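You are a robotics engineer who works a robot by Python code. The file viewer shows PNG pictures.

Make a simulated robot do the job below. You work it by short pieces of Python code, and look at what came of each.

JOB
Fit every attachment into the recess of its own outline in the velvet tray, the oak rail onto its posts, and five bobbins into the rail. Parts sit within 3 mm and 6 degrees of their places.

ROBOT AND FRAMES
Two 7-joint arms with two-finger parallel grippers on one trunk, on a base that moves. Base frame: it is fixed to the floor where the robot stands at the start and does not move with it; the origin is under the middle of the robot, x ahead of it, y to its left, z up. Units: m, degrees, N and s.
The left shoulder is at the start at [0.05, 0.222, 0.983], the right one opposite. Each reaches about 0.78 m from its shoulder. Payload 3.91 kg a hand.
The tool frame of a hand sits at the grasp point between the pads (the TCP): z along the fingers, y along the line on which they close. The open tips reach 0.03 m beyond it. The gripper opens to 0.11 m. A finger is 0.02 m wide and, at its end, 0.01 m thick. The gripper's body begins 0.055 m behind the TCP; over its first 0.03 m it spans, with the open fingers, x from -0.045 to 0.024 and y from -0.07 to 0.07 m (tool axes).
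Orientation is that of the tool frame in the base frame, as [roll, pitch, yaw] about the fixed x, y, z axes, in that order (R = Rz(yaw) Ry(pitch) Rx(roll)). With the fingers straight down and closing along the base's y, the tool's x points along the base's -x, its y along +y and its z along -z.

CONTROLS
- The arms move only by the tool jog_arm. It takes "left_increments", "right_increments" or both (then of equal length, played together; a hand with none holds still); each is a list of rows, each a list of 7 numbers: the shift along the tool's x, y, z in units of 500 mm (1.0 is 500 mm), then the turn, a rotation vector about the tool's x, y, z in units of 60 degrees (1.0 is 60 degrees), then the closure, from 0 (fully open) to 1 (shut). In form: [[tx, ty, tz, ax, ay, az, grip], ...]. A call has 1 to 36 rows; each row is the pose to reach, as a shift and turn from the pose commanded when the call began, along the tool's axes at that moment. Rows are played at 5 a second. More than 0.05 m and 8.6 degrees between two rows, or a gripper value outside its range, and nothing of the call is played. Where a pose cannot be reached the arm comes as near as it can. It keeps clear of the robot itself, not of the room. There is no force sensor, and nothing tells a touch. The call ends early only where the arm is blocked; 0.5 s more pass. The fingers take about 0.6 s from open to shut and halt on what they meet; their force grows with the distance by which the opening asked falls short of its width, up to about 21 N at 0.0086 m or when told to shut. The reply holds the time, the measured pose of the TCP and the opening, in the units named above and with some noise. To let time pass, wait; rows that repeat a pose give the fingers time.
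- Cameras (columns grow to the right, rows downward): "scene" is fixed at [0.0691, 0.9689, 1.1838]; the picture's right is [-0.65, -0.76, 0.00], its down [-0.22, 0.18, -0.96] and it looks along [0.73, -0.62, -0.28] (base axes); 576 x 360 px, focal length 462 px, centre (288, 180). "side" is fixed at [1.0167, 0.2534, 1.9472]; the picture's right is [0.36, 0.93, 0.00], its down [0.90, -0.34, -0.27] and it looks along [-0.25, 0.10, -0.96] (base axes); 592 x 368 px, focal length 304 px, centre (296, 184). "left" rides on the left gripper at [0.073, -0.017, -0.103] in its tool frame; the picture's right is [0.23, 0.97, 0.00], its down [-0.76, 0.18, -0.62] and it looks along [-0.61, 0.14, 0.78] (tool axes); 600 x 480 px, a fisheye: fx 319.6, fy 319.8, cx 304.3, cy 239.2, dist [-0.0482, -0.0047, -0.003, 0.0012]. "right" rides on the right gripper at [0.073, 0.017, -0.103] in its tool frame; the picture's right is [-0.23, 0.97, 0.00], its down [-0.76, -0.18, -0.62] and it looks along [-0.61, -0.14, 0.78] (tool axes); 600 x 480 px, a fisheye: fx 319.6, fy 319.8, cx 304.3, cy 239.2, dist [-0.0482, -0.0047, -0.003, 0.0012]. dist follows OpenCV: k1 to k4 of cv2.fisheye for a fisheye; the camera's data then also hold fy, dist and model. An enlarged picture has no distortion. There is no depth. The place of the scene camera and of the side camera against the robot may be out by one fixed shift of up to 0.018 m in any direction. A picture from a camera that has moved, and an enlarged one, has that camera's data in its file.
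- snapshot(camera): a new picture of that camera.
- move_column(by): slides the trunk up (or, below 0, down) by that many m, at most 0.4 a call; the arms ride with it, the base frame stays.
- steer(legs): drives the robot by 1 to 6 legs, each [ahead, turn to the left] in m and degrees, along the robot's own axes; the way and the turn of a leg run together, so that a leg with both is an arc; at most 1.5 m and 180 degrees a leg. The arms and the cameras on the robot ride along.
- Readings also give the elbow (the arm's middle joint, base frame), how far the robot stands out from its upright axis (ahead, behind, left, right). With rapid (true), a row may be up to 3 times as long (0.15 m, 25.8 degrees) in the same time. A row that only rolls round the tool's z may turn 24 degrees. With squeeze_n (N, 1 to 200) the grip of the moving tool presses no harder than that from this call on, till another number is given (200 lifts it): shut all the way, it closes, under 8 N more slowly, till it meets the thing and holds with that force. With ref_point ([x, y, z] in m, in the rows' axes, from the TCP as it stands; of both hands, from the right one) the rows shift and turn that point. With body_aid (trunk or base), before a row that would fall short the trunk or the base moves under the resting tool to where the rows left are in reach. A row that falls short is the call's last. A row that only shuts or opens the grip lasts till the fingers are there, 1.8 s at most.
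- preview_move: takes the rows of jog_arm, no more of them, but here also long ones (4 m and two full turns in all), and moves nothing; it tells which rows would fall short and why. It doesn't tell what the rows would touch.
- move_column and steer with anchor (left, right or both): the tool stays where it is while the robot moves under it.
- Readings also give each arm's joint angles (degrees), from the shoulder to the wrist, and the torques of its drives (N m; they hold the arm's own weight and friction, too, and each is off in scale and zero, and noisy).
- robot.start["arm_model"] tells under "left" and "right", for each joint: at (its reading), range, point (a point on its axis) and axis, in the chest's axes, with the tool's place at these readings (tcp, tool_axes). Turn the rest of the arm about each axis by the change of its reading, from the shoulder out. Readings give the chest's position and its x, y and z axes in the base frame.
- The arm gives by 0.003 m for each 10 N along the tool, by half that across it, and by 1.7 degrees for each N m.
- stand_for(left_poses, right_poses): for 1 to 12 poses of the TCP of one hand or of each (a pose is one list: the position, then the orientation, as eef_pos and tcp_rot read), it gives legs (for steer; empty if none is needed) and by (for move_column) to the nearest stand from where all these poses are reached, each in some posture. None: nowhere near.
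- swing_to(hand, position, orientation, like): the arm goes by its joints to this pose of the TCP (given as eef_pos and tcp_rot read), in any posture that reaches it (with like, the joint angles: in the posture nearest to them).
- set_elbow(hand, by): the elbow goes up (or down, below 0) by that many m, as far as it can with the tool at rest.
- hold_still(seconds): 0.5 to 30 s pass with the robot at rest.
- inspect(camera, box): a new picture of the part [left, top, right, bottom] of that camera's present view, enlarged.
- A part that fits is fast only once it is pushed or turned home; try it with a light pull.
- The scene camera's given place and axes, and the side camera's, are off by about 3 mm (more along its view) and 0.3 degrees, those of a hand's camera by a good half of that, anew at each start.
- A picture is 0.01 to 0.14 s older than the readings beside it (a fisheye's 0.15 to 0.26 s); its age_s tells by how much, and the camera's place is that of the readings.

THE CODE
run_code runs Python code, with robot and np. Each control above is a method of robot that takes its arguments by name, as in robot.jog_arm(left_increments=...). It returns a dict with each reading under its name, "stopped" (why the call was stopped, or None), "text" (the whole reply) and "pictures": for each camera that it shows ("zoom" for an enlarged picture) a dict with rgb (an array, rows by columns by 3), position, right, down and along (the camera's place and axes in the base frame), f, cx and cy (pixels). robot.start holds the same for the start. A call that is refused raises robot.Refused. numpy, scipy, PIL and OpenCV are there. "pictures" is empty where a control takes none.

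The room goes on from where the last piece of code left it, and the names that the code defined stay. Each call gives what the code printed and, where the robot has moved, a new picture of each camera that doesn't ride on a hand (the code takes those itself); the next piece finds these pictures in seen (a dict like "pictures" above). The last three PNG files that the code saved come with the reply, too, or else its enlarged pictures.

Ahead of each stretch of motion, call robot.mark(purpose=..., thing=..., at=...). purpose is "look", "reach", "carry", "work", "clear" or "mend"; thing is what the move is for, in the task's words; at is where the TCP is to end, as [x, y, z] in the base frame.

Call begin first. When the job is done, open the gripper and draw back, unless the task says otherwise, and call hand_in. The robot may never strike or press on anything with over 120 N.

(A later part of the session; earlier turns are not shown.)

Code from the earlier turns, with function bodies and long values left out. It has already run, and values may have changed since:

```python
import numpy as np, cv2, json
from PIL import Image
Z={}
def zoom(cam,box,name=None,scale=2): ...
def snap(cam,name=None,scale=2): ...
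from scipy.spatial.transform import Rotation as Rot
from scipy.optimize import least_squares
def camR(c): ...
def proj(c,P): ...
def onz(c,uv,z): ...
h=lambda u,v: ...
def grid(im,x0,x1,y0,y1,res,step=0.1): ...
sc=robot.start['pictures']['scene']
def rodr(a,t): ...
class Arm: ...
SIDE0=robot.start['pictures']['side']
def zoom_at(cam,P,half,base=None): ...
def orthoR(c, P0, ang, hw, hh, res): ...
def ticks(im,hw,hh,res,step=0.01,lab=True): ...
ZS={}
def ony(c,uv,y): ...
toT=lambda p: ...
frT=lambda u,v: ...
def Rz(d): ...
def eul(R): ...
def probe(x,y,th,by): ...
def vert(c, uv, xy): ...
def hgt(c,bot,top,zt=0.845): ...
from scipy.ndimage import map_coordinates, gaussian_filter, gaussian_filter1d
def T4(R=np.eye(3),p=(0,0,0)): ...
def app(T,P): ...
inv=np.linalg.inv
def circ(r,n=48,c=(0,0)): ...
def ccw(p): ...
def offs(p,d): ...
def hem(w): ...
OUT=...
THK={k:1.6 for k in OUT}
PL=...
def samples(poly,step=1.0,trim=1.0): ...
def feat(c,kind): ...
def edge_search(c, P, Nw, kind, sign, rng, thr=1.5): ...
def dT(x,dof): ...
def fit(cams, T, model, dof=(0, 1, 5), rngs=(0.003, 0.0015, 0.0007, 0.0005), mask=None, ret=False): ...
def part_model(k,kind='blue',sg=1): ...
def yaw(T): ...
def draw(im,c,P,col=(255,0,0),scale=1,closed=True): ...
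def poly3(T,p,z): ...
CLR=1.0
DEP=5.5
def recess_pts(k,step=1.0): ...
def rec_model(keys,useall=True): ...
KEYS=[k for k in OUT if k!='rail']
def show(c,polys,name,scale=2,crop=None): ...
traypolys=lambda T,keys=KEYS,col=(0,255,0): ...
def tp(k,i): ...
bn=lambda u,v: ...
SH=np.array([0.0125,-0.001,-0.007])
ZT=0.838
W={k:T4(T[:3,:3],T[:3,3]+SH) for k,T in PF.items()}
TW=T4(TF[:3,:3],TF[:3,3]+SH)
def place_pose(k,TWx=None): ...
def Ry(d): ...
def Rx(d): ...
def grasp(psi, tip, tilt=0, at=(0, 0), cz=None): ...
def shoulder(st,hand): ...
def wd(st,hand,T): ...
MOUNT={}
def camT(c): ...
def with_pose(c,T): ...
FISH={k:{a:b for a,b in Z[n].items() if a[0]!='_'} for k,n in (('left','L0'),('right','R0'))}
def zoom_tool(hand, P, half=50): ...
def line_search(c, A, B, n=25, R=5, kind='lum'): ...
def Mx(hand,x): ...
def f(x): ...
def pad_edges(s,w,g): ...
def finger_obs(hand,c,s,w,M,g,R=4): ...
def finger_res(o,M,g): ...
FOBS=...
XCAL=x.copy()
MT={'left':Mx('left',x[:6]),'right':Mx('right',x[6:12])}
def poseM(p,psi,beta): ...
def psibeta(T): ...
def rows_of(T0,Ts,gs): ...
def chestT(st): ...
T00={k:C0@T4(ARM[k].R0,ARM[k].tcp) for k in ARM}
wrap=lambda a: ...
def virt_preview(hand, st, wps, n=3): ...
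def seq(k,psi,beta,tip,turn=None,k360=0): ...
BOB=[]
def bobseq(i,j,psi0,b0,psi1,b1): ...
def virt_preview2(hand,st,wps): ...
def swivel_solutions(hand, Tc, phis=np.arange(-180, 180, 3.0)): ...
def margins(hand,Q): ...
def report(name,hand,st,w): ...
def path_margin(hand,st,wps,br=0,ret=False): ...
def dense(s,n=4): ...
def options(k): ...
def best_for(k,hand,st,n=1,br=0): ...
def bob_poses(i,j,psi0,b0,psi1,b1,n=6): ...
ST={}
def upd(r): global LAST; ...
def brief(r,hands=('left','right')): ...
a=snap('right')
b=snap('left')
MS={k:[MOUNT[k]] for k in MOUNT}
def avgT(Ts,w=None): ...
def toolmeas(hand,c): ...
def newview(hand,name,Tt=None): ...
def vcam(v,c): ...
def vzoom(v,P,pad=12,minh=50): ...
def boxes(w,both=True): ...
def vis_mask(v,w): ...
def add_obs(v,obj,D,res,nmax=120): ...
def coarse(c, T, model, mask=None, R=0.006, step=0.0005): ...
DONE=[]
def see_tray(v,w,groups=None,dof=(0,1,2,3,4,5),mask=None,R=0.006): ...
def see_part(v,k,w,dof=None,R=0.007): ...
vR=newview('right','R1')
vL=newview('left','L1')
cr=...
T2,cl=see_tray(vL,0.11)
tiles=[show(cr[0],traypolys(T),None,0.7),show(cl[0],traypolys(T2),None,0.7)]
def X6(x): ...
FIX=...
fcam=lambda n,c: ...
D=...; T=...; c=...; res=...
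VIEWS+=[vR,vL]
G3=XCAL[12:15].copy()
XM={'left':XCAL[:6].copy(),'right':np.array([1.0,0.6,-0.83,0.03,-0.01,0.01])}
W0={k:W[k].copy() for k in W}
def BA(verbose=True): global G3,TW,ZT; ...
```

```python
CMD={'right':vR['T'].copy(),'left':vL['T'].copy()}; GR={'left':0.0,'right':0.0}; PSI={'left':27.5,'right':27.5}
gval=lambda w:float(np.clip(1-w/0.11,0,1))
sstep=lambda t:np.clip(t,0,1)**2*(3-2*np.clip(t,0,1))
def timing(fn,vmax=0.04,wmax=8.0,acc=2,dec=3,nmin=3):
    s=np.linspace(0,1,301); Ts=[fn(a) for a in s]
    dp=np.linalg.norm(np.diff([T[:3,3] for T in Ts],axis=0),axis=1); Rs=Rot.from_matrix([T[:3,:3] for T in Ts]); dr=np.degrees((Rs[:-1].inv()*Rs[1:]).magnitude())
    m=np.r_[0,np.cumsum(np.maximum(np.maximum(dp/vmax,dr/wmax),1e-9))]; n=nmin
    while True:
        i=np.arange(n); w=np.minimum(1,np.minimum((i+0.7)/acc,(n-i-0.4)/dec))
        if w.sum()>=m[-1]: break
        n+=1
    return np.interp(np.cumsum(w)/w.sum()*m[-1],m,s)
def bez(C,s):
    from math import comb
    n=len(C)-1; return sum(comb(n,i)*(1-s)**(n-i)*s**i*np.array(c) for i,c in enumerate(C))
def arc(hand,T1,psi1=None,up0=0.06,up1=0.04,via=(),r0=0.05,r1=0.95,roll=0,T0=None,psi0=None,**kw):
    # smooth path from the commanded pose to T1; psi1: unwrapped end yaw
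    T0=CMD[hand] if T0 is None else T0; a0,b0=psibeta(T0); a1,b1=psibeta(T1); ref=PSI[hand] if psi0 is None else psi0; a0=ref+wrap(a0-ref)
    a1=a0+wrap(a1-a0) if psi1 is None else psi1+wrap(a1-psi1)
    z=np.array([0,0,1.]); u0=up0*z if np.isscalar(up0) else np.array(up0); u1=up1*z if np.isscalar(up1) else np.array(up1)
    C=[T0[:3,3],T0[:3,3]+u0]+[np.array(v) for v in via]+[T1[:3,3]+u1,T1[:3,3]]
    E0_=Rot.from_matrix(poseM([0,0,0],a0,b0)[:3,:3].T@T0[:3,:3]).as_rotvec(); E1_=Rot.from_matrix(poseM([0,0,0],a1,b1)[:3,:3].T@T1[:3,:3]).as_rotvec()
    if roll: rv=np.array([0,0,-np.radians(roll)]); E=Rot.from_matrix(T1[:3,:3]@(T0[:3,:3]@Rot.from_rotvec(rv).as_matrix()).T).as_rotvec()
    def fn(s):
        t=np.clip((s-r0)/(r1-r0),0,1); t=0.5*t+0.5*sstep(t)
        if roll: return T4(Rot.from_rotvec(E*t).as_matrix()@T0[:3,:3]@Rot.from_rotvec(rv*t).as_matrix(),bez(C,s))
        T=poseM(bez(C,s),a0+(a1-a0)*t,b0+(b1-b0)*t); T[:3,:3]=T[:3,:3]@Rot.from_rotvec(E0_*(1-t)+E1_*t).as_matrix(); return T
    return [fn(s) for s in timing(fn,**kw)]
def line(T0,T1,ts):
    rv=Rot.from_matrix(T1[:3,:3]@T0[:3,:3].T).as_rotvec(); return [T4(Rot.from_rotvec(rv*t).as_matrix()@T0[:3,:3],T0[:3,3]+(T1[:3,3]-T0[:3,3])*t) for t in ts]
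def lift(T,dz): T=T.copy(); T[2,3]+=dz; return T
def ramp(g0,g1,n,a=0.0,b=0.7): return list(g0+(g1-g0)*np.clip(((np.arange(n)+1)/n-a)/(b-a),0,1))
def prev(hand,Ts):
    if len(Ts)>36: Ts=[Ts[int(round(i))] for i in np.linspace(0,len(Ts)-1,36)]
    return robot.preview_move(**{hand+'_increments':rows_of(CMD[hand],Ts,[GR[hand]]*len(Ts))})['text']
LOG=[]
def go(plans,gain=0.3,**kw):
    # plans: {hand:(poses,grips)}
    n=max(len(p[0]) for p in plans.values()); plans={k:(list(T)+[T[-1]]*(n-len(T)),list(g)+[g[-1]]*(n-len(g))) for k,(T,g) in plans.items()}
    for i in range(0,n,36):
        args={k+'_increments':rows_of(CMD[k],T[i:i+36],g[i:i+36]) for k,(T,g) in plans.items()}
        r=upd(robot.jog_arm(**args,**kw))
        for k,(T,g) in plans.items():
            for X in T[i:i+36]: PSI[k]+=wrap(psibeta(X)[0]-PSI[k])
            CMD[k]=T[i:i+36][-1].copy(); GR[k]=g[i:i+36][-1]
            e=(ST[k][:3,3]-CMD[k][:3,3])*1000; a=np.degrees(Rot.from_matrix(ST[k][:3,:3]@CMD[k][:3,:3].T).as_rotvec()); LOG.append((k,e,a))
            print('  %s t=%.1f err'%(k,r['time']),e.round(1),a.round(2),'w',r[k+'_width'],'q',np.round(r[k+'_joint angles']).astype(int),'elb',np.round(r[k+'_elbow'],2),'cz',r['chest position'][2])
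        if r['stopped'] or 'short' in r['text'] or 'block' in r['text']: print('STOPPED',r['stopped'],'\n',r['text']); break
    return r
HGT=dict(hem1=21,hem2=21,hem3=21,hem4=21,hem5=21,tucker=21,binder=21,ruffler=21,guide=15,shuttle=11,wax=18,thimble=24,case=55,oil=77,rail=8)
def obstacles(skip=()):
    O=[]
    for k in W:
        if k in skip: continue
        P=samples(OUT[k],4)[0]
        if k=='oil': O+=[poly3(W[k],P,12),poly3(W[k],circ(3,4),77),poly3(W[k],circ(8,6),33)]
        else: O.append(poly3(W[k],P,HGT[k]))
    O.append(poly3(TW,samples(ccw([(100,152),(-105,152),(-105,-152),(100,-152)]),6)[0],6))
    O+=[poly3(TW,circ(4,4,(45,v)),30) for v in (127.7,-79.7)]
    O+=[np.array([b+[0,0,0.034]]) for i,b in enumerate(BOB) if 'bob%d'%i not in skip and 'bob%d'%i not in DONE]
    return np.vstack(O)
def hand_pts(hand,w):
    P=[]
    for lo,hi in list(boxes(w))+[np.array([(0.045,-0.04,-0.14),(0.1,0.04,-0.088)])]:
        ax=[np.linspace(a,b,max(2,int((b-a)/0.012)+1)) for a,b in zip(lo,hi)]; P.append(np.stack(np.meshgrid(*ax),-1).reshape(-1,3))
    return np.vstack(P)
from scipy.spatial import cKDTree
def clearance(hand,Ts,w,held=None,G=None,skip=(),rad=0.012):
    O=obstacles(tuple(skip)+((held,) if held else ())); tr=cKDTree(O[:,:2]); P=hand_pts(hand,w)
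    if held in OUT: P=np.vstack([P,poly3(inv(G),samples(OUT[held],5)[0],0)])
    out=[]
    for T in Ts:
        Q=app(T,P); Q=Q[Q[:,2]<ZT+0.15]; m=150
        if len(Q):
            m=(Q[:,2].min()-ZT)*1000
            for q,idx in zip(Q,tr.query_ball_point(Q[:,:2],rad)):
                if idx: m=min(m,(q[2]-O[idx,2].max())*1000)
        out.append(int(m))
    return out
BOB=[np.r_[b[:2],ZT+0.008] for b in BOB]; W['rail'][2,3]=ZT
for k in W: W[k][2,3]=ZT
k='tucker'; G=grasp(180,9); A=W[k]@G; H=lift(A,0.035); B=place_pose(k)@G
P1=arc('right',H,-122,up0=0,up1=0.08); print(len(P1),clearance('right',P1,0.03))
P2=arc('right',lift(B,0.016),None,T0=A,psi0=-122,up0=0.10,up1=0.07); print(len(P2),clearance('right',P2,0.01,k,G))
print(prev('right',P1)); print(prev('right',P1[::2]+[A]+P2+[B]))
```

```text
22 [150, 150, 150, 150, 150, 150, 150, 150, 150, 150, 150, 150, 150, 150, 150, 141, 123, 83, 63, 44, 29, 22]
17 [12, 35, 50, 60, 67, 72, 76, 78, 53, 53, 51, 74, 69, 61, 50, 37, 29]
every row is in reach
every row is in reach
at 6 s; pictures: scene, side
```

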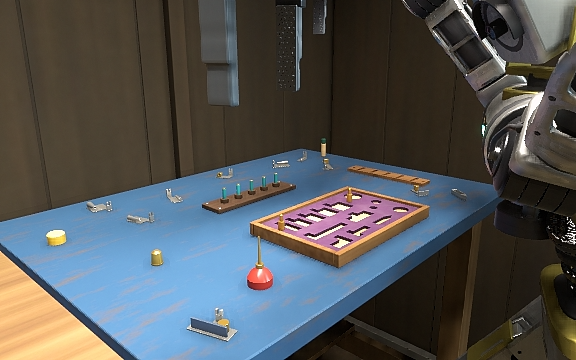

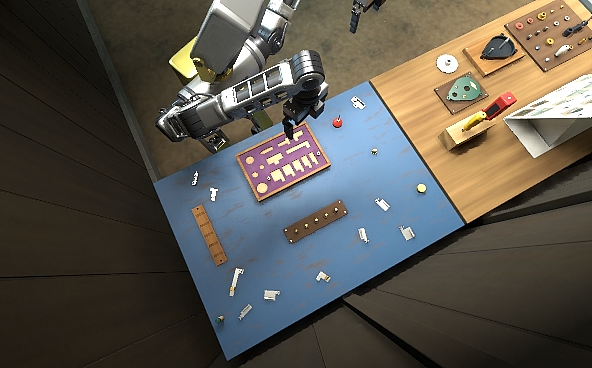

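```python
fl=lambda T:[round(float(a),4) for a in T[:3,3]]
H=lift(A,0.026); P1=arc('right',H,-122,up0=0,up1=0.08)
robot.mark(purpose='reach',thing='tucker attachment',at=fl(A))
r=go({'right':(P1,ramp(0,gval(0.028),len(P1),0.2,0.8))},squeeze_n=10)
def look(hand,name):
    v=newview(hand,name); v['w']=LAST[hand+'_width']; v['cmd']=CMD[hand].copy(); return v
v=look('right','R_tucker'); T,c=see_part(v,'tucker',v['w'])
def padpolys(v,w=None,Tt=None): 
    w=v['w'] if w is None else w
    return [(app(v['T'] if Tt is None else Tt,[[0.01,s*w/2,-0.02],[0.01,s*w/2,0.03],[-0.01,s*w/2,0.03],[-0.01,s*w/2,-0.02]]),(255,255,0)) for s in (-1,1)]
def fork(T,hx=2,hy=5,x0=0): 
    q=np.array([(x0+hx,hy),(x0-hx,hy),(x0-hx,-hy),(x0+hx,-hy)]); return [(poly3(T,q,1.6),(0,255,255)),(poly3(T,q,20.7),(0,255,255))]
c2=vcam(v,vzoom(v,poly3(T,circ(10,8),10)))
Image.fromarray(np.hstack([show(c,[(poly3(T,OUT['tucker'],1.6),(255,0,0))]+padpolys(v),None,1.3),show(c2,[(poly3(T,OUT['tucker'],1.6),(255,0,0))]+fork(T)+padpolys(v),None,1.3)])).save('v.png')
```

```text
right t=10.9 err [-0.5  0.2 -0.4] [ 0.14  0.03 -0.25] w 0.0301 q [ 115   56 -123   70  -73   84  -20] elb [ 0.73 -0.09  1.12] cz 1.0514
R_tucker tucker [-1.65 -1.03  0.  ] -0.02 n=159 inl=74% med=0.16mm
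at 11 s; pictures: scene, side, v.png
```

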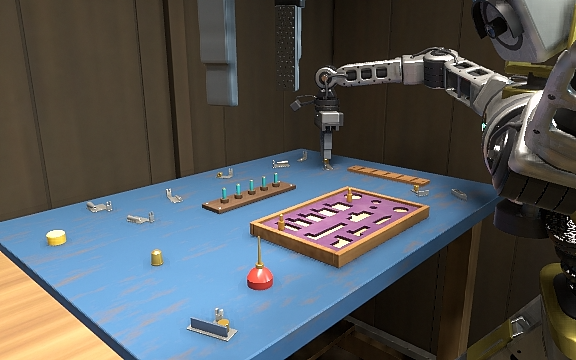

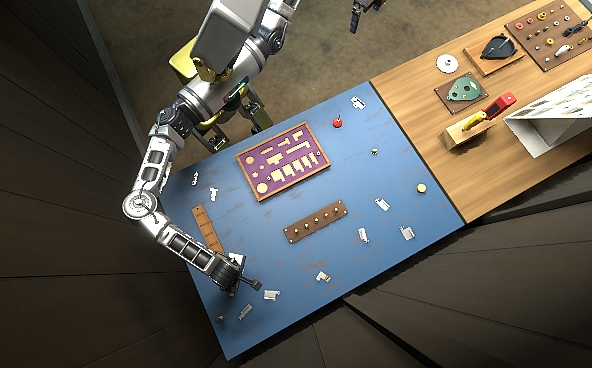

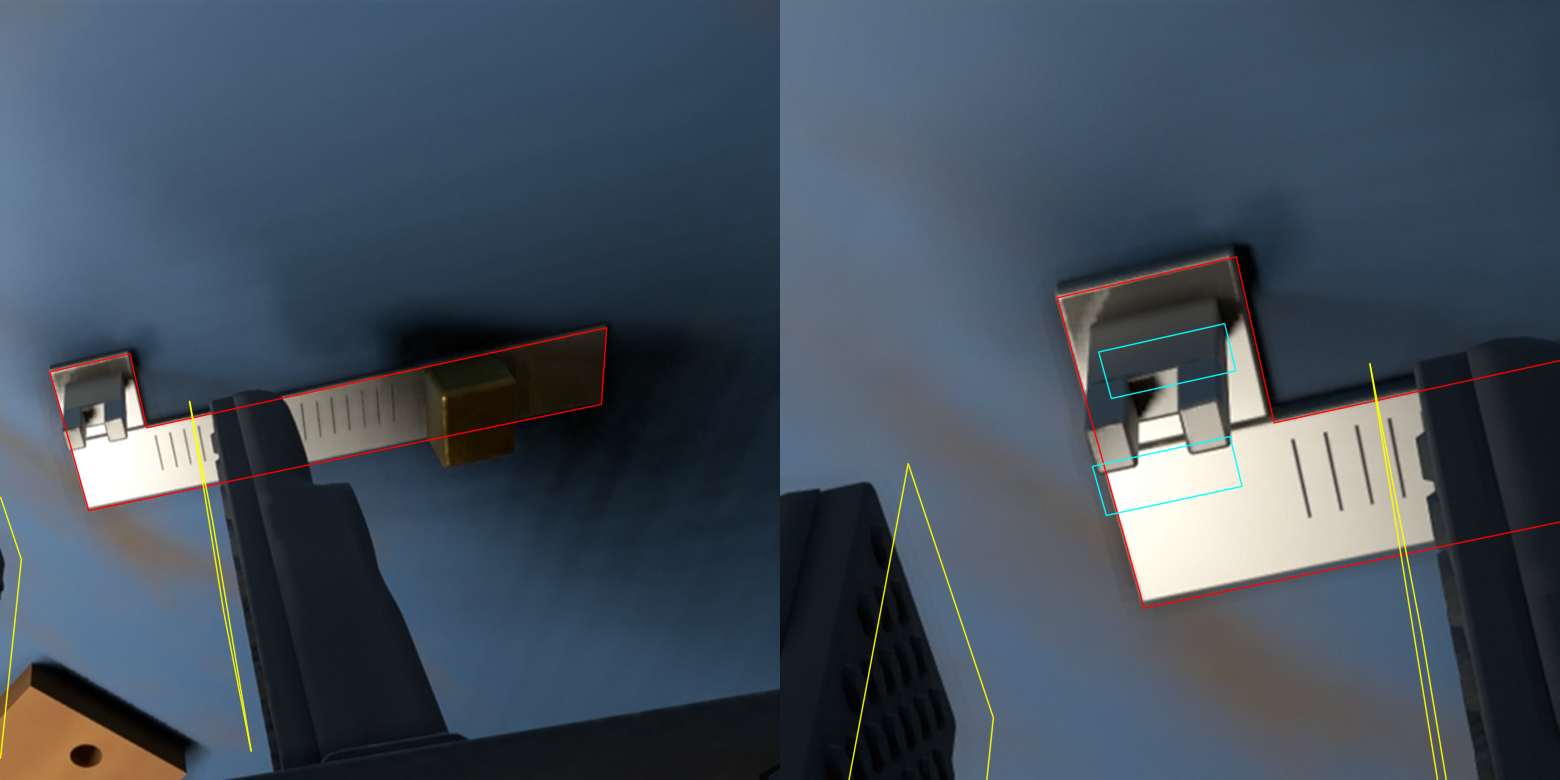

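```python
cs=zoom_at('scene',W['tucker'][:3,3]-SH+[0,0,0.03],48); Z['s1']=cs
cf=zoom_tool('right',[0,0,0.015],62)
ct=with_pose(cf,MT['right'])
for s in (-1,1):
    for w in (0.0301,):
        for o in finger_obs('right',cf,s,w+0.004,MT['right'],G3,R=12):
            f=lambda d:finger_res(dict(o,w=w+2*d[0]/1000),MT['right'],G3)
            rr=least_squares(f,[0.],loss='soft_l1'); print(s,o['i'],len(o['t']),rr.x.round(2),np.median(np.abs(rr.fun)).round(2))
a=show(ct,[(np.array([[0.0098,s*0.0177,-0.02],[0.0098,s*0.0177,0.03],[-0.0098,s*0.0177,0.03],[-0.0098,s*0.0177,-0.02]]),(255,255,0)) for s in (-1,1)],None,1.2)
b=cv2.resize(cs['rgb'],None,fx=2,fy=2,interpolation=cv2.INTER_CUBIC)[:,200:950]
Image.fromarray(np.hstack([a,b])).save('v.png')
Ti=inv(T)
for nm,uv in dict(botL=(1093-780,326),botR=(1217-780,298)).items(): print(nm,(app(Ti,onz(c2,np.array(uv)/1.3,ZT+0.0016))*1000).round(2))
for z in (19.6,20.7,21.6):
    print(z,[(app(Ti,onz(c2,np.array(uv)/1.3,ZT+z/1000))[0]*1000).round(1)[:2].tolist() for uv in ((1088-780,431),(1099-780,474),(1221-780,401),(1231-780,446))])
```

```text
-1 0 23 [2.08] 1.07
-1 1 17 [1.88] 0.7
-1 2 25 [1.99] 0.07
1 0 25 [1.26] 0.32
1 1 21 [1.34] 0.23
1 2 25 [1.38] 0.74
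botL [[4.17 4.9  1.6 ]]
botR [[ 4.16 -4.88  1.6 ]]
19.6 [[4.2, 4.8], [0.8, 4.9], [4.3, -4.9], [0.7, -4.8]]
20.7 [[4.7, 4.6], [1.3, 4.7], [4.8, -5.0], [1.3, -4.9]]
21.6 [[5.1, 4.5], [1.8, 4.6], [5.2, -5.0], [1.7, -5.0]]
at 11 s; pictures: v.png
```

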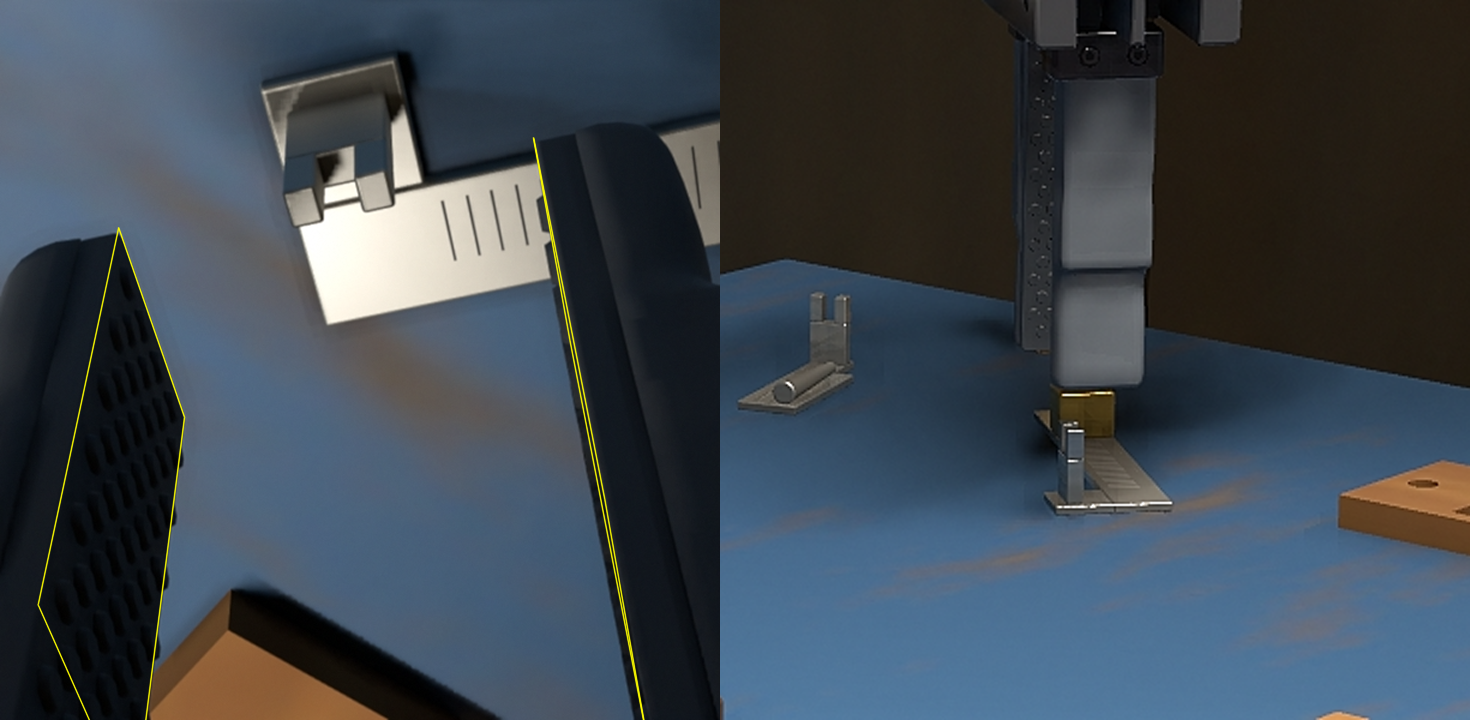

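```python
r=upd(robot.hold_still(seconds=0.5)); brief(r,['right']); print('err',((ST['right'][:3,3]-CMD['right'][:3,3])*1000).round(1))
v=look('right','R_tucker'); T,c=see_part(v,'tucker',v['w'])
cf=zoom_tool('right',[0,0,0.015],62)
for s in (-1,1):
    w=v['w']
    for o in finger_obs('right',cf,s,w+0.001,MT['right'],G3,R=14):
        f=lambda d:finger_res(dict(o,w=w+2*d[0]/1000),MT['right'],G3)
        rr=least_squares(f,[0.],loss='soft_l1'); print(s,o['i'],len(o['t']),rr.x.round(2),np.median(np.abs(rr.fun)).round(2))
T6,info=fit(c,T,part_model('tucker'),dof=(0,1,2,5),rngs=(0.0008,0.0006),mask=vis_mask(v,v['w'])); print(((T6[:3,3]-W['tucker'][:3,3])*1000).round(2),info)
c2=vcam(v,vzoom(v,poly3(T,circ(10,8),10)))
def fork(T,x0=0,hx=1.75,hy=5): 
    q=np.array([(x0+hx,hy),(x0-hx,hy),(x0-hx,-hy),(x0+hx,-hy)]); return [(poly3(T,q,1.6),(0,255,255)),(poly3(T,q,19.6),(0,255,255))]
Image.fromarray(np.hstack([show(c,[(poly3(T,OUT['tucker'],1.6),(255,0,0))]+padpolys(v),None,1),show(c2,[(poly3(T,OUT['tucker'],1.6),(255,0,0))]+fork(T,2.5)+padpolys(v),None,1)])).save('v.png')
```

```text
t 11.4 stopped None base [0.3279, 0.2189, 27.5] chest z 1.0514
  right [0.97   0.0702 0.9044] psi,beta [-122.8   -0.2] w 0.0301 q [115.3, 55.9, -123.2, 70.1, -72.9, 83.9, -20.5] elbow [0.729, -0.088, 1.1213]
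err [-0.4  0.4 -0.1]
R_tucker tucker [-1.6  -0.67  0.  ] 0.02 n=155 inl=65% med=0.19mm
-1 0 22 [0.11] 0.91
-1 1 17 [-0.1] 0.67
-1 2 25 [-0.] 0.07
1 0 19 [-0.44] 2.32
1 1 18 [-0.28] 0.4
1 2 17 [-0.52] 2.8
[-1.34 -0.42  0.85] n=157 inl=63% med=0.12mm
at 11 s; pictures: scene, side, v.png
```

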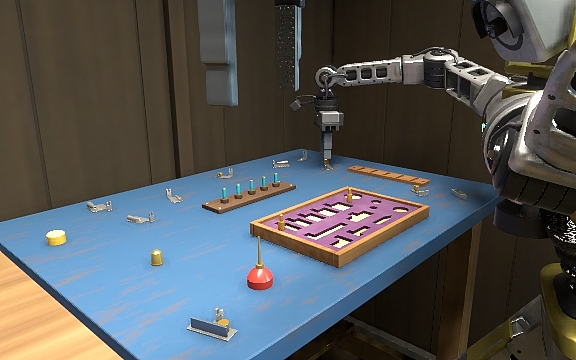

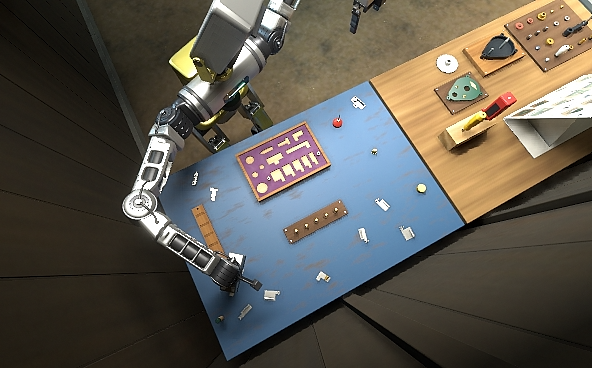

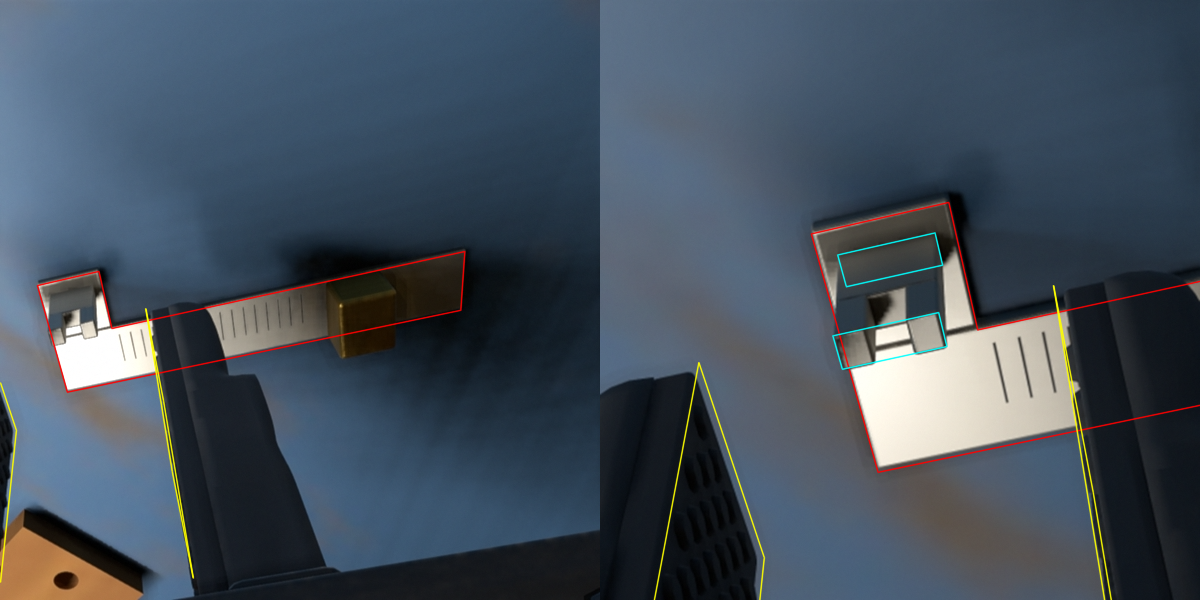

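```python
def top_model(k,sg=0):
    P,N,I=samples(OUT[k]); return lambda c,T:(np.c_[P,np.full(len(P),THK[k])]/1000,np.c_[N,np.zeros(len(N))],'lum',sg)
def feat(c,kind):
    k='_f'+kind
    if k not in c:
        f=c['rgb'].astype(float)+8
        if kind=='blue': g=(f[...,2]-f[...,0])/(f[...,2]+f[...,0])*200
        elif kind=='bluediff': g=(f[...,2]-f[...,0])*1.5
        elif kind=='lum': g=f@[0.3,0.55,0.15]
        elif kind=='red': g=f[...,0]
        elif kind=='green': g=f[...,1]
        elif kind=='purple': g=((f[...,0]+f[...,2])/2-f[...,1])/f.mean(2)*200
        c[k]=gaussian_filter(g,0.7)
    return c[k]
mk=vis_mask(v,v['w']); cs_=[c,c2]
for dof in ((0,1,5),(0,1,2,5)):
    T2,info,D,res=fit(cs_,T,top_model('tucker'),dof=dof,rngs=(0.0007,0.0005,0.0005),mask=mk,ret=True); print(((T2[:3,3]-W['tucker'][:3,3])*1000).round(2),round(yaw(T2)-yaw(W['tucker']),2),info,'median res',np.median(res).round(2))
T2,info,D,res=fit(cs_,T,top_model('tucker'),rngs=(0.0007,0.0005,0.0005),mask=mk,ret=True)
v['obs']=[]; add_obs(v,'tucker',D,res,60)
FOBS+=[o for s in (-1,1) for o in finger_obs('right',cf,s,v['w'],MT['right'],G3,R=6) if s==-1 or o['i']==1]
tiles=[]
for k in ['hem4','hem1','binder','hem2']:
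    try:
        Tk,ck=see_part(v,k,v['w']); tiles.append(show(ck,[(poly3(Tk,OUT[k],1.6),(255,0,0))],None,0.7))
    except Exception as e: print(k,e)
Image.fromarray(np.vstack([np.hstack(tiles),cv2.resize(v['full']['rgb'],(420*len(tiles),int(336*len(tiles))))[:700]])).save('v.png')
```

```text
[-1.23 -0.27  0.  ] 0.03 n=249 inl=80% med=0.09mm median res 0.06
[-1.26 -0.3  -0.06] 0.04 n=249 inl=81% med=0.09mm median res 0.06
hem4 need at least one array to concatenate
R_tucker hem1 [-1.06 -0.45  0.  ] -0.05 n=119 inl=98% med=0.03mm
binder need at least one array to concatenate
hem2 need at least one array to concatenate
at 11 s; pictures: v.png
```

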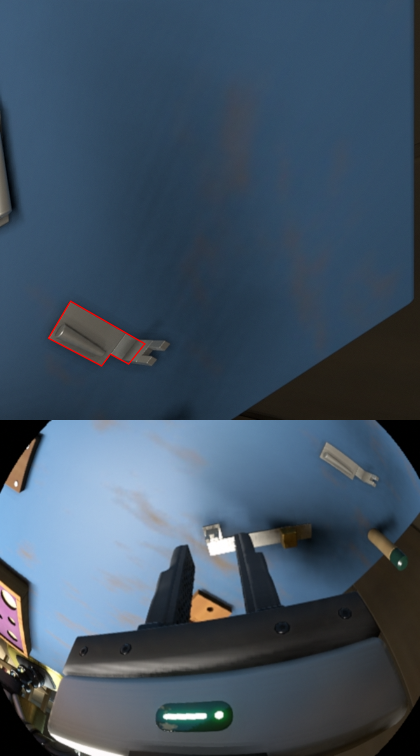

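```python
VIEWS.append(v); BA()
c,c2=vcam(v,c),vcam(v,c2); mk=vis_mask(v,v['w'])
T2,info=fit([c,c2],W['tucker'],top_model('tucker'),rngs=(0.0007,0.0005,0.0005),mask=mk); print(((T2[:3,3]-W['tucker'][:3,3])*1000).round(2),info)
def to_cmd(hand,Tnow,Ttarget):
    return T4(Ttarget[:3,:3]@Tnow[:3,:3].T@CMD[hand][:3,:3],CMD[hand][:3,3]+Ttarget[:3,3]-Tnow[:3,3])
def descend(hand,T1,ts=(0.2,0.5,0.78,0.94,1.0),tl=(0.5,0.9,1,1,1)):
    T0=CMD[hand]; out=[]
    for X,t in zip(line(T0,T1,tl),ts): X[2,3]=T0[2,3]+(T1[2,3]-T0[2,3])*t; out.append(X)
    return out
k='tucker'; G=grasp(180,9,at=(2.5,0)); A=T2@G; Ac=to_cmd('right',v['T'],A); print((Ac[:3,3]-CMD['right'][:3,3])*1000)
P=descend('right',Ac)
r=go({'right':(P+[Ac,Ac],[GR['right']]*(len(P)+1)+[1.0])})
def settle(): return upd(robot.hold_still(seconds=0.5))
settle()
v2=look('right','R_tucker_held'); v2['T']=A.copy()
c=vcam(v2,vzoom(v2,poly3(T2,OUT[k],0))); c2=vcam(v2,vzoom(v2,poly3(T2,circ(10,8),10))); mk=vis_mask(v2,v2['w'])
T3,info=fit([c,c2],T2,top_model(k),rngs=(0.0012,0.0007,0.0005),mask=mk); d=inv(T2)@T3; print('in hand vs plan',(d[:3,3]*1000).round(2),round(yaw(d),2),info,'w',v2['w'])
cs=zoom_at('scene',W['tucker'][:3,3]-SH+[0,0,0.02],48)
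Image.fromarray(np.hstack([show(c,[(poly3(T3,OUT[k],1.6),(255,0,0))],None,1),cv2.resize(cs['rgb'],None,fx=600/360,fy=600/360,interpolation=cv2.INTER_CUBIC)[:,180:780]])).save('v.png')
```

```text
mount L [-0.23 -1.54  2.13 -0.02 -0.12 -0.03] R [ 0.59  1.03 -0.91  0.06 -0.15  0.1 ] g [ 0.61 -0.04 -0.19] sd [0.17 0.2  0.36 0.07 0.07 0.05 0.16 0.14 0.36 0.05 0.05 0.04]
tray [0.6442 0.3474 0.8588] 6.7 ZT 0.83939 velvet over table 19.37 sd [0.26 0.23 0.42 0.04 0.43] worst [('R1', 'ruffler', 0.24), ('side', 'ruffler', 0.22), ('side', 'guide', 0.21)]
[-0.01  0.04  0.  ] n=248 inl=82% med=0.09mm
[  0.1181   1.4966 -26.0422]
  right t=14.0 err [ 1.5  1.  -1.1] [ 0.07 -0.24 -0.01] w 0.0096 q [ 112   56 -123   70  -74   81  -20] elb [ 0.73 -0.08  1.11] cz 1.0514
in hand vs plan [-1.29  0.17  0.  ] -0.19 n=137 inl=98% med=0.05mm w 0.0096
at 15 s; pictures: scene, side, v.png
```

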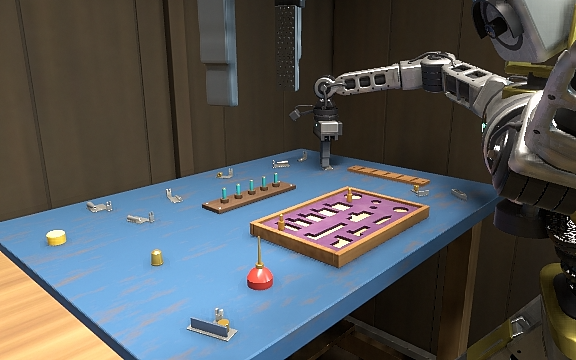

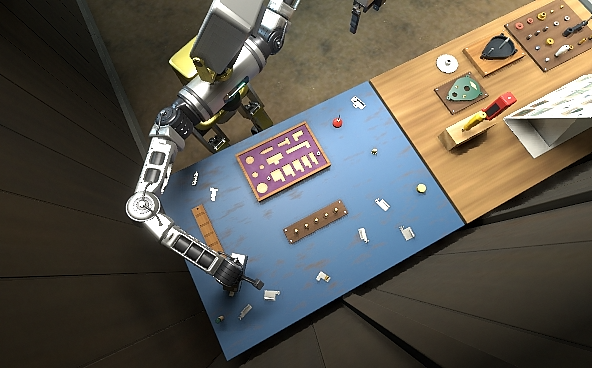

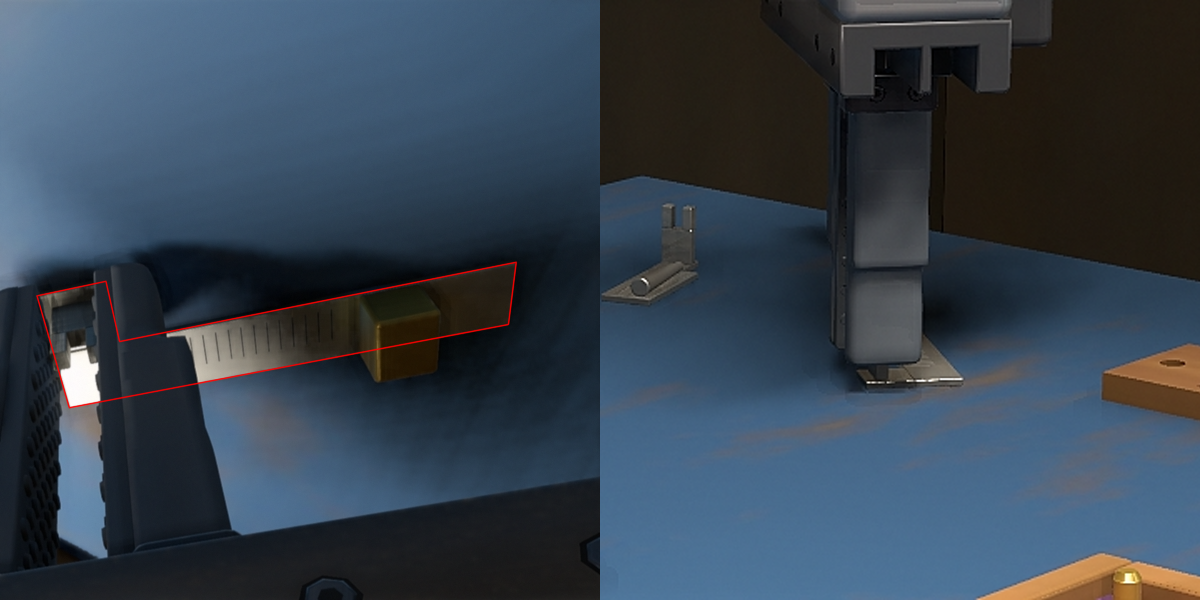

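```python
T4_,info=fit([c,c2],T3,top_model(k),dof=(0,1,2,5),rngs=(0.0006,0.0005),mask=mk); d=inv(T2)@T4_; print('in hand vs plan',(d[:3,3]*1000).round(2),round(yaw(d),2),info)
print('reading - plan',((v2['Tm'][:3,3]-A[:3,3])*1000).round(2))
GH={}; GH[k]=inv(T4_)@v2['T']
B=place_pose(k)@GH[k]; Hh=lift(B,(DEP+6)/1000)
P2=arc('right',Hh,None,up0=0.10,up1=0.07); print(len(P2),clearance('right',P2,0.01,k,GH[k])); print(prev('right',P2+[B]))
robot.mark(purpose='carry',thing='tucker attachment',at=fl(B))
r=go({'right':(P2,[1.0]*len(P2))}); settle()
v=look('right','R_tucker_put')
Tp=v['T']@inv(GH[k]); c=vcam(v,vzoom(v,np.vstack([poly3(Tp,OUT[k],0),poly3(TW,OUT[k]+PL[k],0)])))
Image.fromarray(np.hstack([show(c,[(poly3(Tp,OUT[k],1.6),(255,0,0))]+traypolys(TW),None,1.3),cv2.resize(v['full']['rgb'],(975,780))])).save('v.png')
```

```text
in hand vs plan [-1.25  0.2   0.07] -0.19 n=136 inl=99% med=0.05mm
reading - plan [ 0.2   0.61 -0.54]
17 [12, 34, 49, 59, 66, 71, 74, 76, 51, 50, 48, 21, 65, 57, 45, 32, 25]
every row is in reach
  right t=18.4 err [-1.  -0.7 -0.1] [ 0.02 -0.2  -0.1 ] w 0.0096 q [ 121   -3 -115   90  -56   67  100] elb [0.68 0.19 1.2 ] cz 1.0499
at 19 s; pictures: scene, side, v.png
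```

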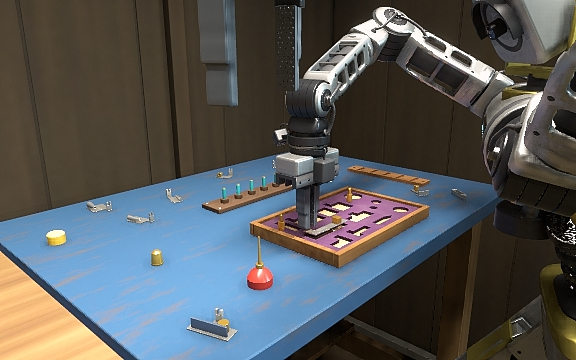

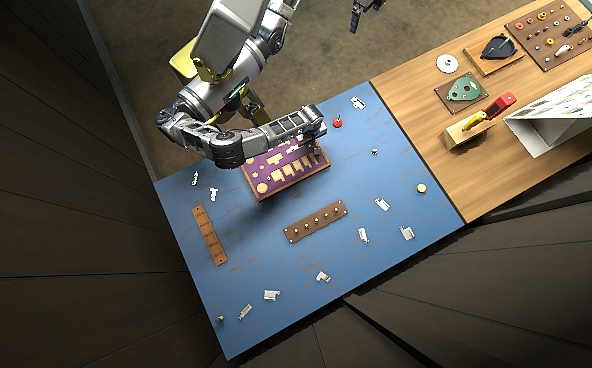

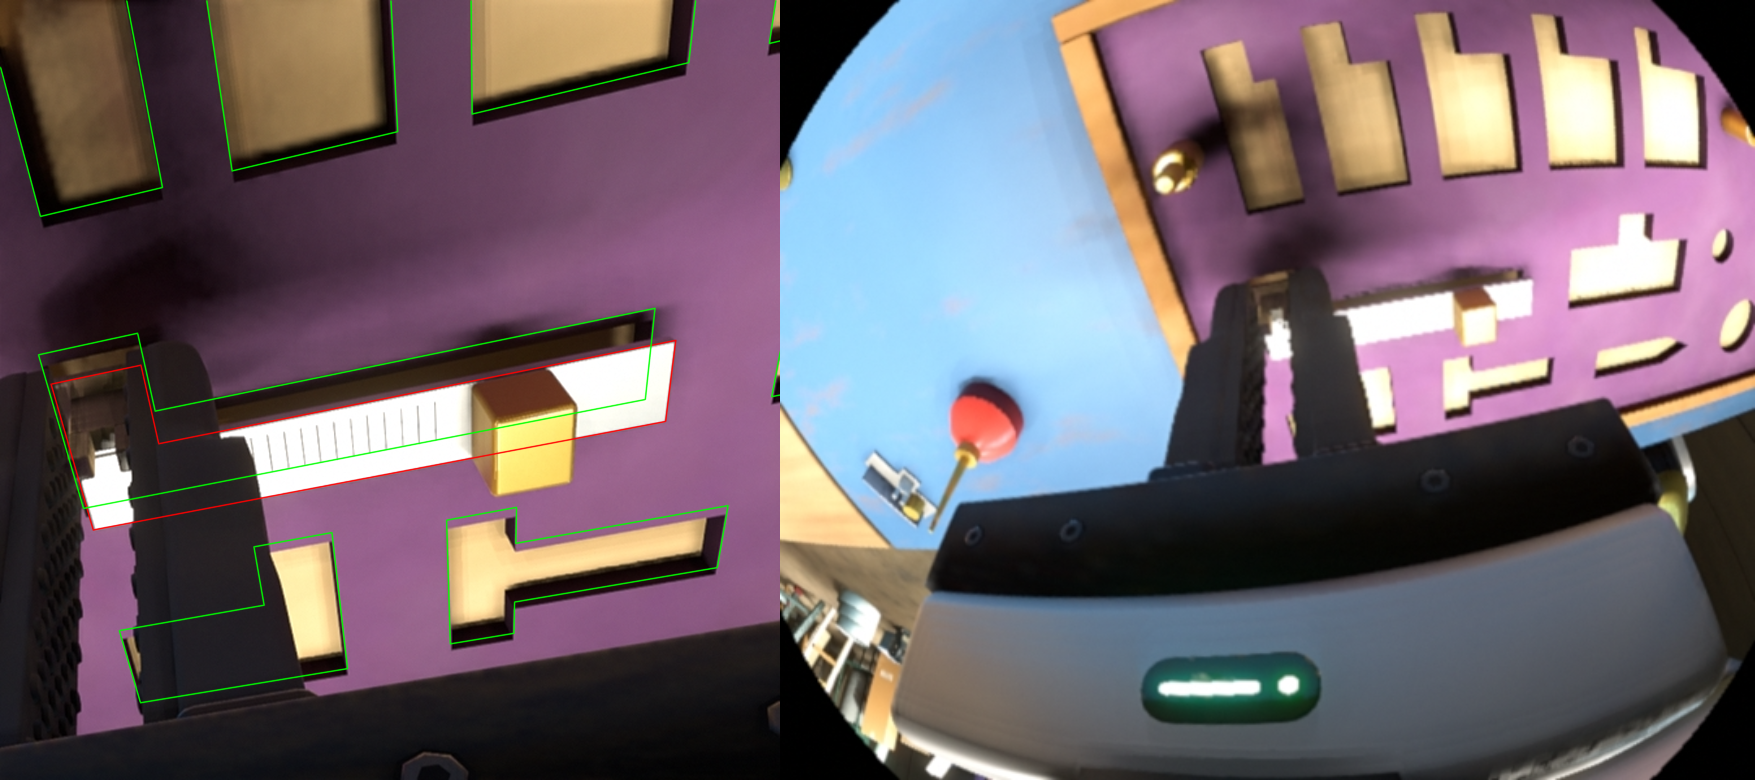

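```python
def in_view(v,P,m=15):
    uv=proj(vcam(v,FISH[v['hand']]),P); return (uv[:,0]>m)&(uv[:,0]<600-m)&(uv[:,1]>m)&(uv[:,1]<480-m)&(np.hypot(uv[:,0]-300,uv[:,1]-240)<320)
def see_tray2(v,excl=(),near=None,R=0.003,dof=(0,1,2,3,4,5),nmax=7,dmax=0.16):
    free=[k for k in KEYS if k not in DONE and k not in excl]; mk=vis_mask(v,v['w']); use=[]
    tip=app(v['T'],[0,0,0.03])[0]
    for k in free:
        P=poly3(TW,recess_pts(k)[0]+PL[k],0); ok=in_view(v,P)&mk(vcam(v,FISH[v['hand']]),P); d=np.linalg.norm(P.mean(0)-tip)
        if ok.mean()>0.3 and d<dmax: use.append((d,k,P[ok]))
    use=sorted(use,key=lambda a:a[0])[:nmax]; cams=[]
    for d,k,P in use: c=vcam(v,vzoom(v,P,minh=55)); c['key']=k; cams.append(c)
    mods={k:rec_model([k]) for _,k,_ in use}; mdl=lambda c,T:mods[c['key']](c,T)
    cf=vcam(v,v['full']); T=coarse(cf,TW,rec_model([k for _,k,_ in use]),lambda c,P:mk(c,P)&in_view(v,P),R)
    T,info=fit(cams,T,mdl,dof=(0,1,2,5),rngs=(0.0012,0.0008),mask=mk)
    T,info,D,res=fit(cams,T,mdl,dof=dof,rngs=(0.0006,0.0005),mask=mk,ret=True); add_obs(v,'tray',D,res,60)
    d=inv(TW)@T; print(v['name'],'tray',[k for _,k,_ in use],(d[:3,3]*1000).round(2),np.degrees(Rot.from_matrix(d[:3,:3]).as_rotvec()).round(2),info)
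    return T,cams
Tt,cams=see_tray2(v,excl=[k],nmax=10,dmax=0.2)
mk=vis_mask(v,v['w'])
for cc in cams:
    Tk,info,D,res=fit(cc,Tt,rec_model([cc['key']]),dof=(0,1),rngs=(0.0005,),mask=mk,ret=True); print(cc['key'],((inv(Tt)@Tk)[:2,3]*1000).round(2),info,np.median(res).round(2))
Tp2,info=fit(c,Tp,top_model(k),dof=(0,1,2,5),rngs=(0.001,0.0006,0.0005),mask=mk); d=inv(Tp)@Tp2; print('slip',(d[:3,3]*1000).round(2),round(yaw(d),2),info)
Tp6,info=fit(c,Tp2,top_model(k),dof=(0,1,2,3,4,5),rngs=(0.0005,),mask=mk); d=inv(Tp)@Tp6; print('slip6',(d[:3,3]*1000).round(2),np.degrees(Rot.from_matrix(d[:3,:3]).as_rotvec()).round(2),info)
def rel(Tt,Tp,k):
    d=inv(place_pose(k,Tt))@Tp; return (d[:3,3]*1000).round(2),np.degrees(Rot.from_matrix(d[:3,:3]).as_rotvec()).round(2)
print('part in recess frame',rel(Tt,Tp2,k),rel(Tt,Tp,k))
cg=[cc for cc in cams if cc['key']=='guide'][0]; cr_=[cc for cc in cams if cc['key']=='hem2'][0]
Image.fromarray(np.hstack([show(x,traypolys(Tt)+[(poly3(Tt,offs(OUT[x['key']],CLR)+PL[x['key']],-6),(0,200,255))],None,1.3) for x in (cg,cr_)])).save('v.png')
```

```text
R_tucker_put tray ['hem1', 'hem2', 'hem3', 'guide', 'hem4', 'ruffler', 'shuttle', 'hem5', 'case'] [-1.5   0.   -0.12] [0.23 0.05 0.07] n=880 inl=98% med=0.07mm
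hem1 [ 0.01 -0.07] n=61 inl=98% med=0.01mm 0.0
hem2 [-0.01  0.18] n=74 inl=100% med=0.01mm -0.0
hem3 [0.02 0.08] n=129 inl=100% med=0.09mm 0.09
guide [-0.29  0.09] n=74 inl=100% med=0.02mm 0.02
hem4 [0.04 0.03] n=134 inl=100% med=0.09mm 0.09
ruffler [-0.04 -0.06] n=176 inl=100% med=0.07mm 0.07
shuttle [0.05 0.4 ] n=55 inl=98% med=0.01mm -0.0
hem5 [ 0.02 -0.07] n=139 inl=100% med=0.07mm 0.07
case [-0.03  0.12] n=38 inl=97% med=0.13mm 0.13
slip [-1.98 -1.28 -2.92] 0.01 n=129 inl=93% med=0.01mm
slip6 [-1.91 -1.89 -2.9 ] [ 0.78  0.37 -0.49] n=129 inl=92% med=0.01mm
part in recess frame (array([-0.86, -2.2 ,  8.57]), array([-0.18, -0.29, -0.15])) (array([ 1.11, -0.92, 11.5 ]), array([-0.18, -0.29, -0.17]))
at 19 s; pictures: v.png
```

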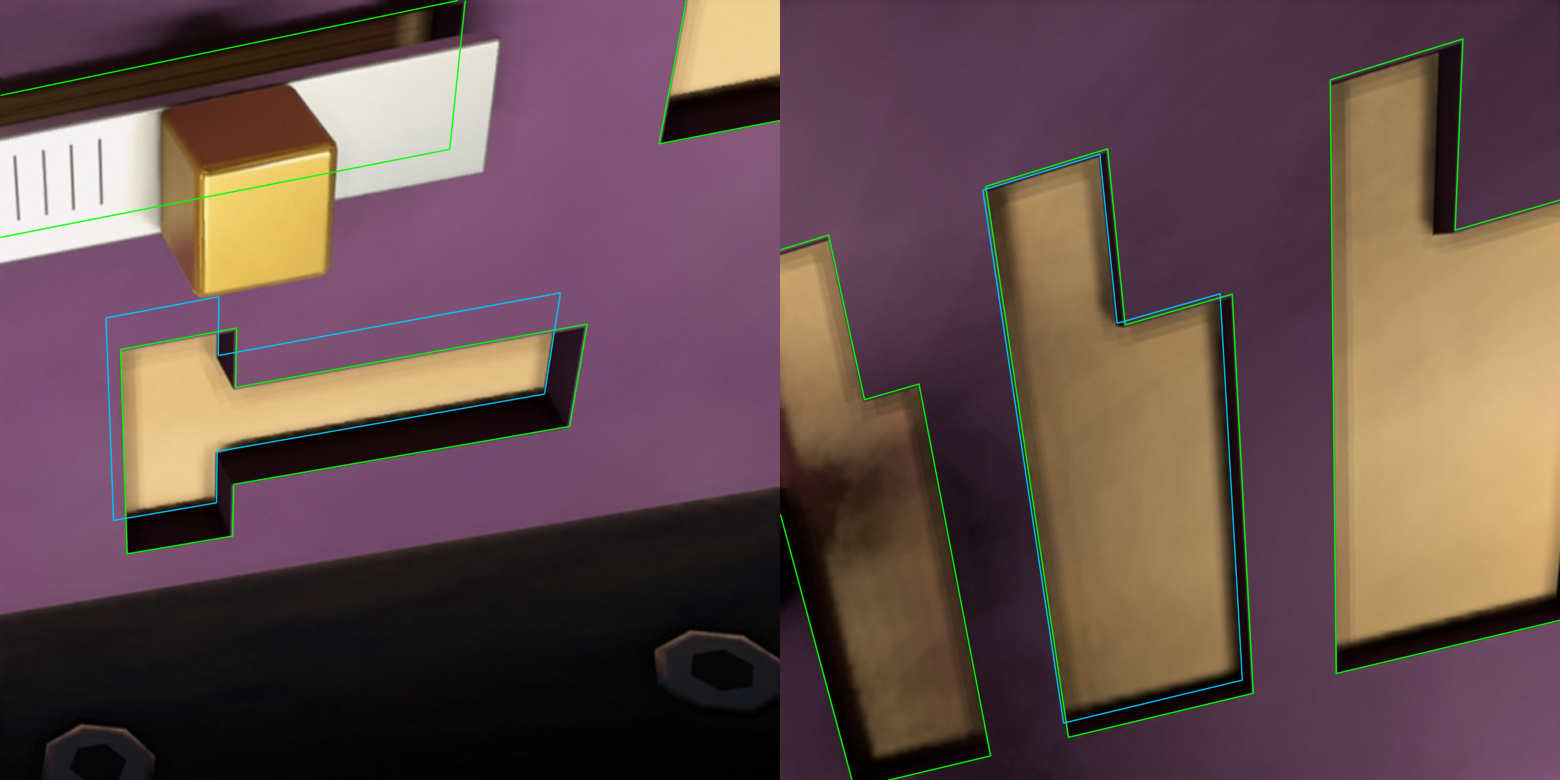

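```python
DEP=6.0; PL['guide']=(-62.8,56.35); PL['shuttle']=(-64.7,-32.75); PL['hem2']=(70.3,80.4)
v['obs']=[]; Tt,cams=see_tray2(v,excl=[k],nmax=10,dmax=0.2); VIEWS.append(v)
cS=fcam('scene',Z['tray_scene']); mdl=rec_model(KEYS); T=coarse(cS,TW,mdl,None,0.012,0.001)
T,info,D,res=fit(cS,T,mdl,dof=(0,1,5),rngs=(0.002,0.0015,0.001),ret=True); print('scene',((T[:3,3]-TW[:3,3])*1000).round(1),info)
FIX['scene']['obs']=[]; add_obs(FIX['scene'],'tray',D,res,200)
Told=v['T'].copy(); BA()
Tt=v['T']@inv(Told)@Tt; Tp=v['T']@inv(GH[k]); c=vcam(v,c)
Tp2,info=fit(c,Tp,top_model(k),rngs=(0.0008,0.0005),mask=vis_mask(v,v['w'])); d=inv(Tp)@Tp2; print('slip',(d[:3,3]*1000).round(2),round(yaw(d),2),info,'rel',rel(Tt,Tp2,k))
GH[k]=inv(Tp2)@v['T']
tgt=lift(place_pose(k,Tt)@GH[k],(DEP+1.2)/1000); Tc=to_cmd('right',v['T'],tgt); print('move',(Tc[:3,3]-CMD['right'][:3,3])*1000)
P=descend('right',Tc,(0.4,0.85,1),(0.7,1,1)); go({'right':(P,[1.0]*3)}); settle()
v=look('right','R_tucker_put2'); Tt,cams=see_tray2(v,excl=[k]); Tp=v['T']@inv(GH[k])
c=vcam(v,vzoom(v,np.vstack([poly3(Tp,OUT[k],0)])))
Tp2,info=fit(c,Tp,top_model(k),rngs=(0.0008,0.0005),mask=vis_mask(v,v['w'])); d=inv(Tp)@Tp2; print('slip',(d[:3,3]*1000).round(2),round(yaw(d),2),info,'rel',rel(Tt,Tp2,k))
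def scene_view(P,half=48):
    return fcam('scene',zoom_at('scene',P,half,base=fcam('scene',sc)))
cs=scene_view(place_pose(k)[:3,3]+[0,-0.03,0.01]); X=TW@inv(Tt)
Image.fromarray(np.hstack([show(c,[(poly3(Tp2,OUT[k],1.6),(255,0,0))]+traypolys(Tt,[k]),None,1.2),show(cs,[(poly3(X@Tp2,OUT[k],1.6),(255,0,0))]+traypolys(TW),None,2)[:,100:1100]])).save('v.png')
```

```text
R_tucker_put tray ['hem1', 'hem2', 'hem3', 'guide', 'hem4', 'ruffler', 'shuttle', 'hem5', 'case'] [-1.49  0.   -0.1 ] [0.25 0.07 0.07] n=879 inl=100% med=0.07mm
scene [-0.5  5.8  0. ] n=1595 inl=32% med=0.54mm
mount L [-0.2  -1.57  2.01 -0.   -0.11 -0.04] R [ 0.66  0.9  -1.07  0.08 -0.11  0.1 ] g [ 0.65 -0.03 -0.18] sd [0.17 0.2  0.36 0.07 0.07 0.05 0.15 0.13 0.36 0.04 0.05 0.04]
tray [0.6439 0.3474 0.859 ] 6.74 ZT 0.83962 velvet over table 19.35 sd [0.25 0.2  0.41 0.04 0.41] worst [('R1', 'ruffler', 0.24), ('side', 'ruffler', 0.22), ('side', 'guide', 0.21)]
slip [ 0.06 -0.02  0.  ] -0.14 n=129 inl=97% med=0.12mm rel (array([ 1.17, -0.94, 11.94]), array([-0.2, -0.3, -0.3]))
move [-1.0615  0.7214 -4.7553]
  right t=19.7 err [-0.6 -0.9  1.1] [ 0.21 -0.07 -0.  ] w 0.0096 q [ 121   -3 -115   91  -57   66   99] elb [0.69 0.19 1.19] cz 1.0499
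R_tucker_put2 tray ['hem1', 'hem2', 'hem3', 'guide', 'hem4', 'ruffler'] [-1.72 -0.5   0.05] [ 0.16  0.23 -0.06] n=677 inl=100% med=0.04mm
slip [0.01 0.01 0.  ] -0.06 n=131 inl=92% med=0.14mm rel (array([0.09, 0.29, 7.59]), array([ 0.24, -0.06,  0.15]))
at 20 s; pictures: scene, side, v.png
```

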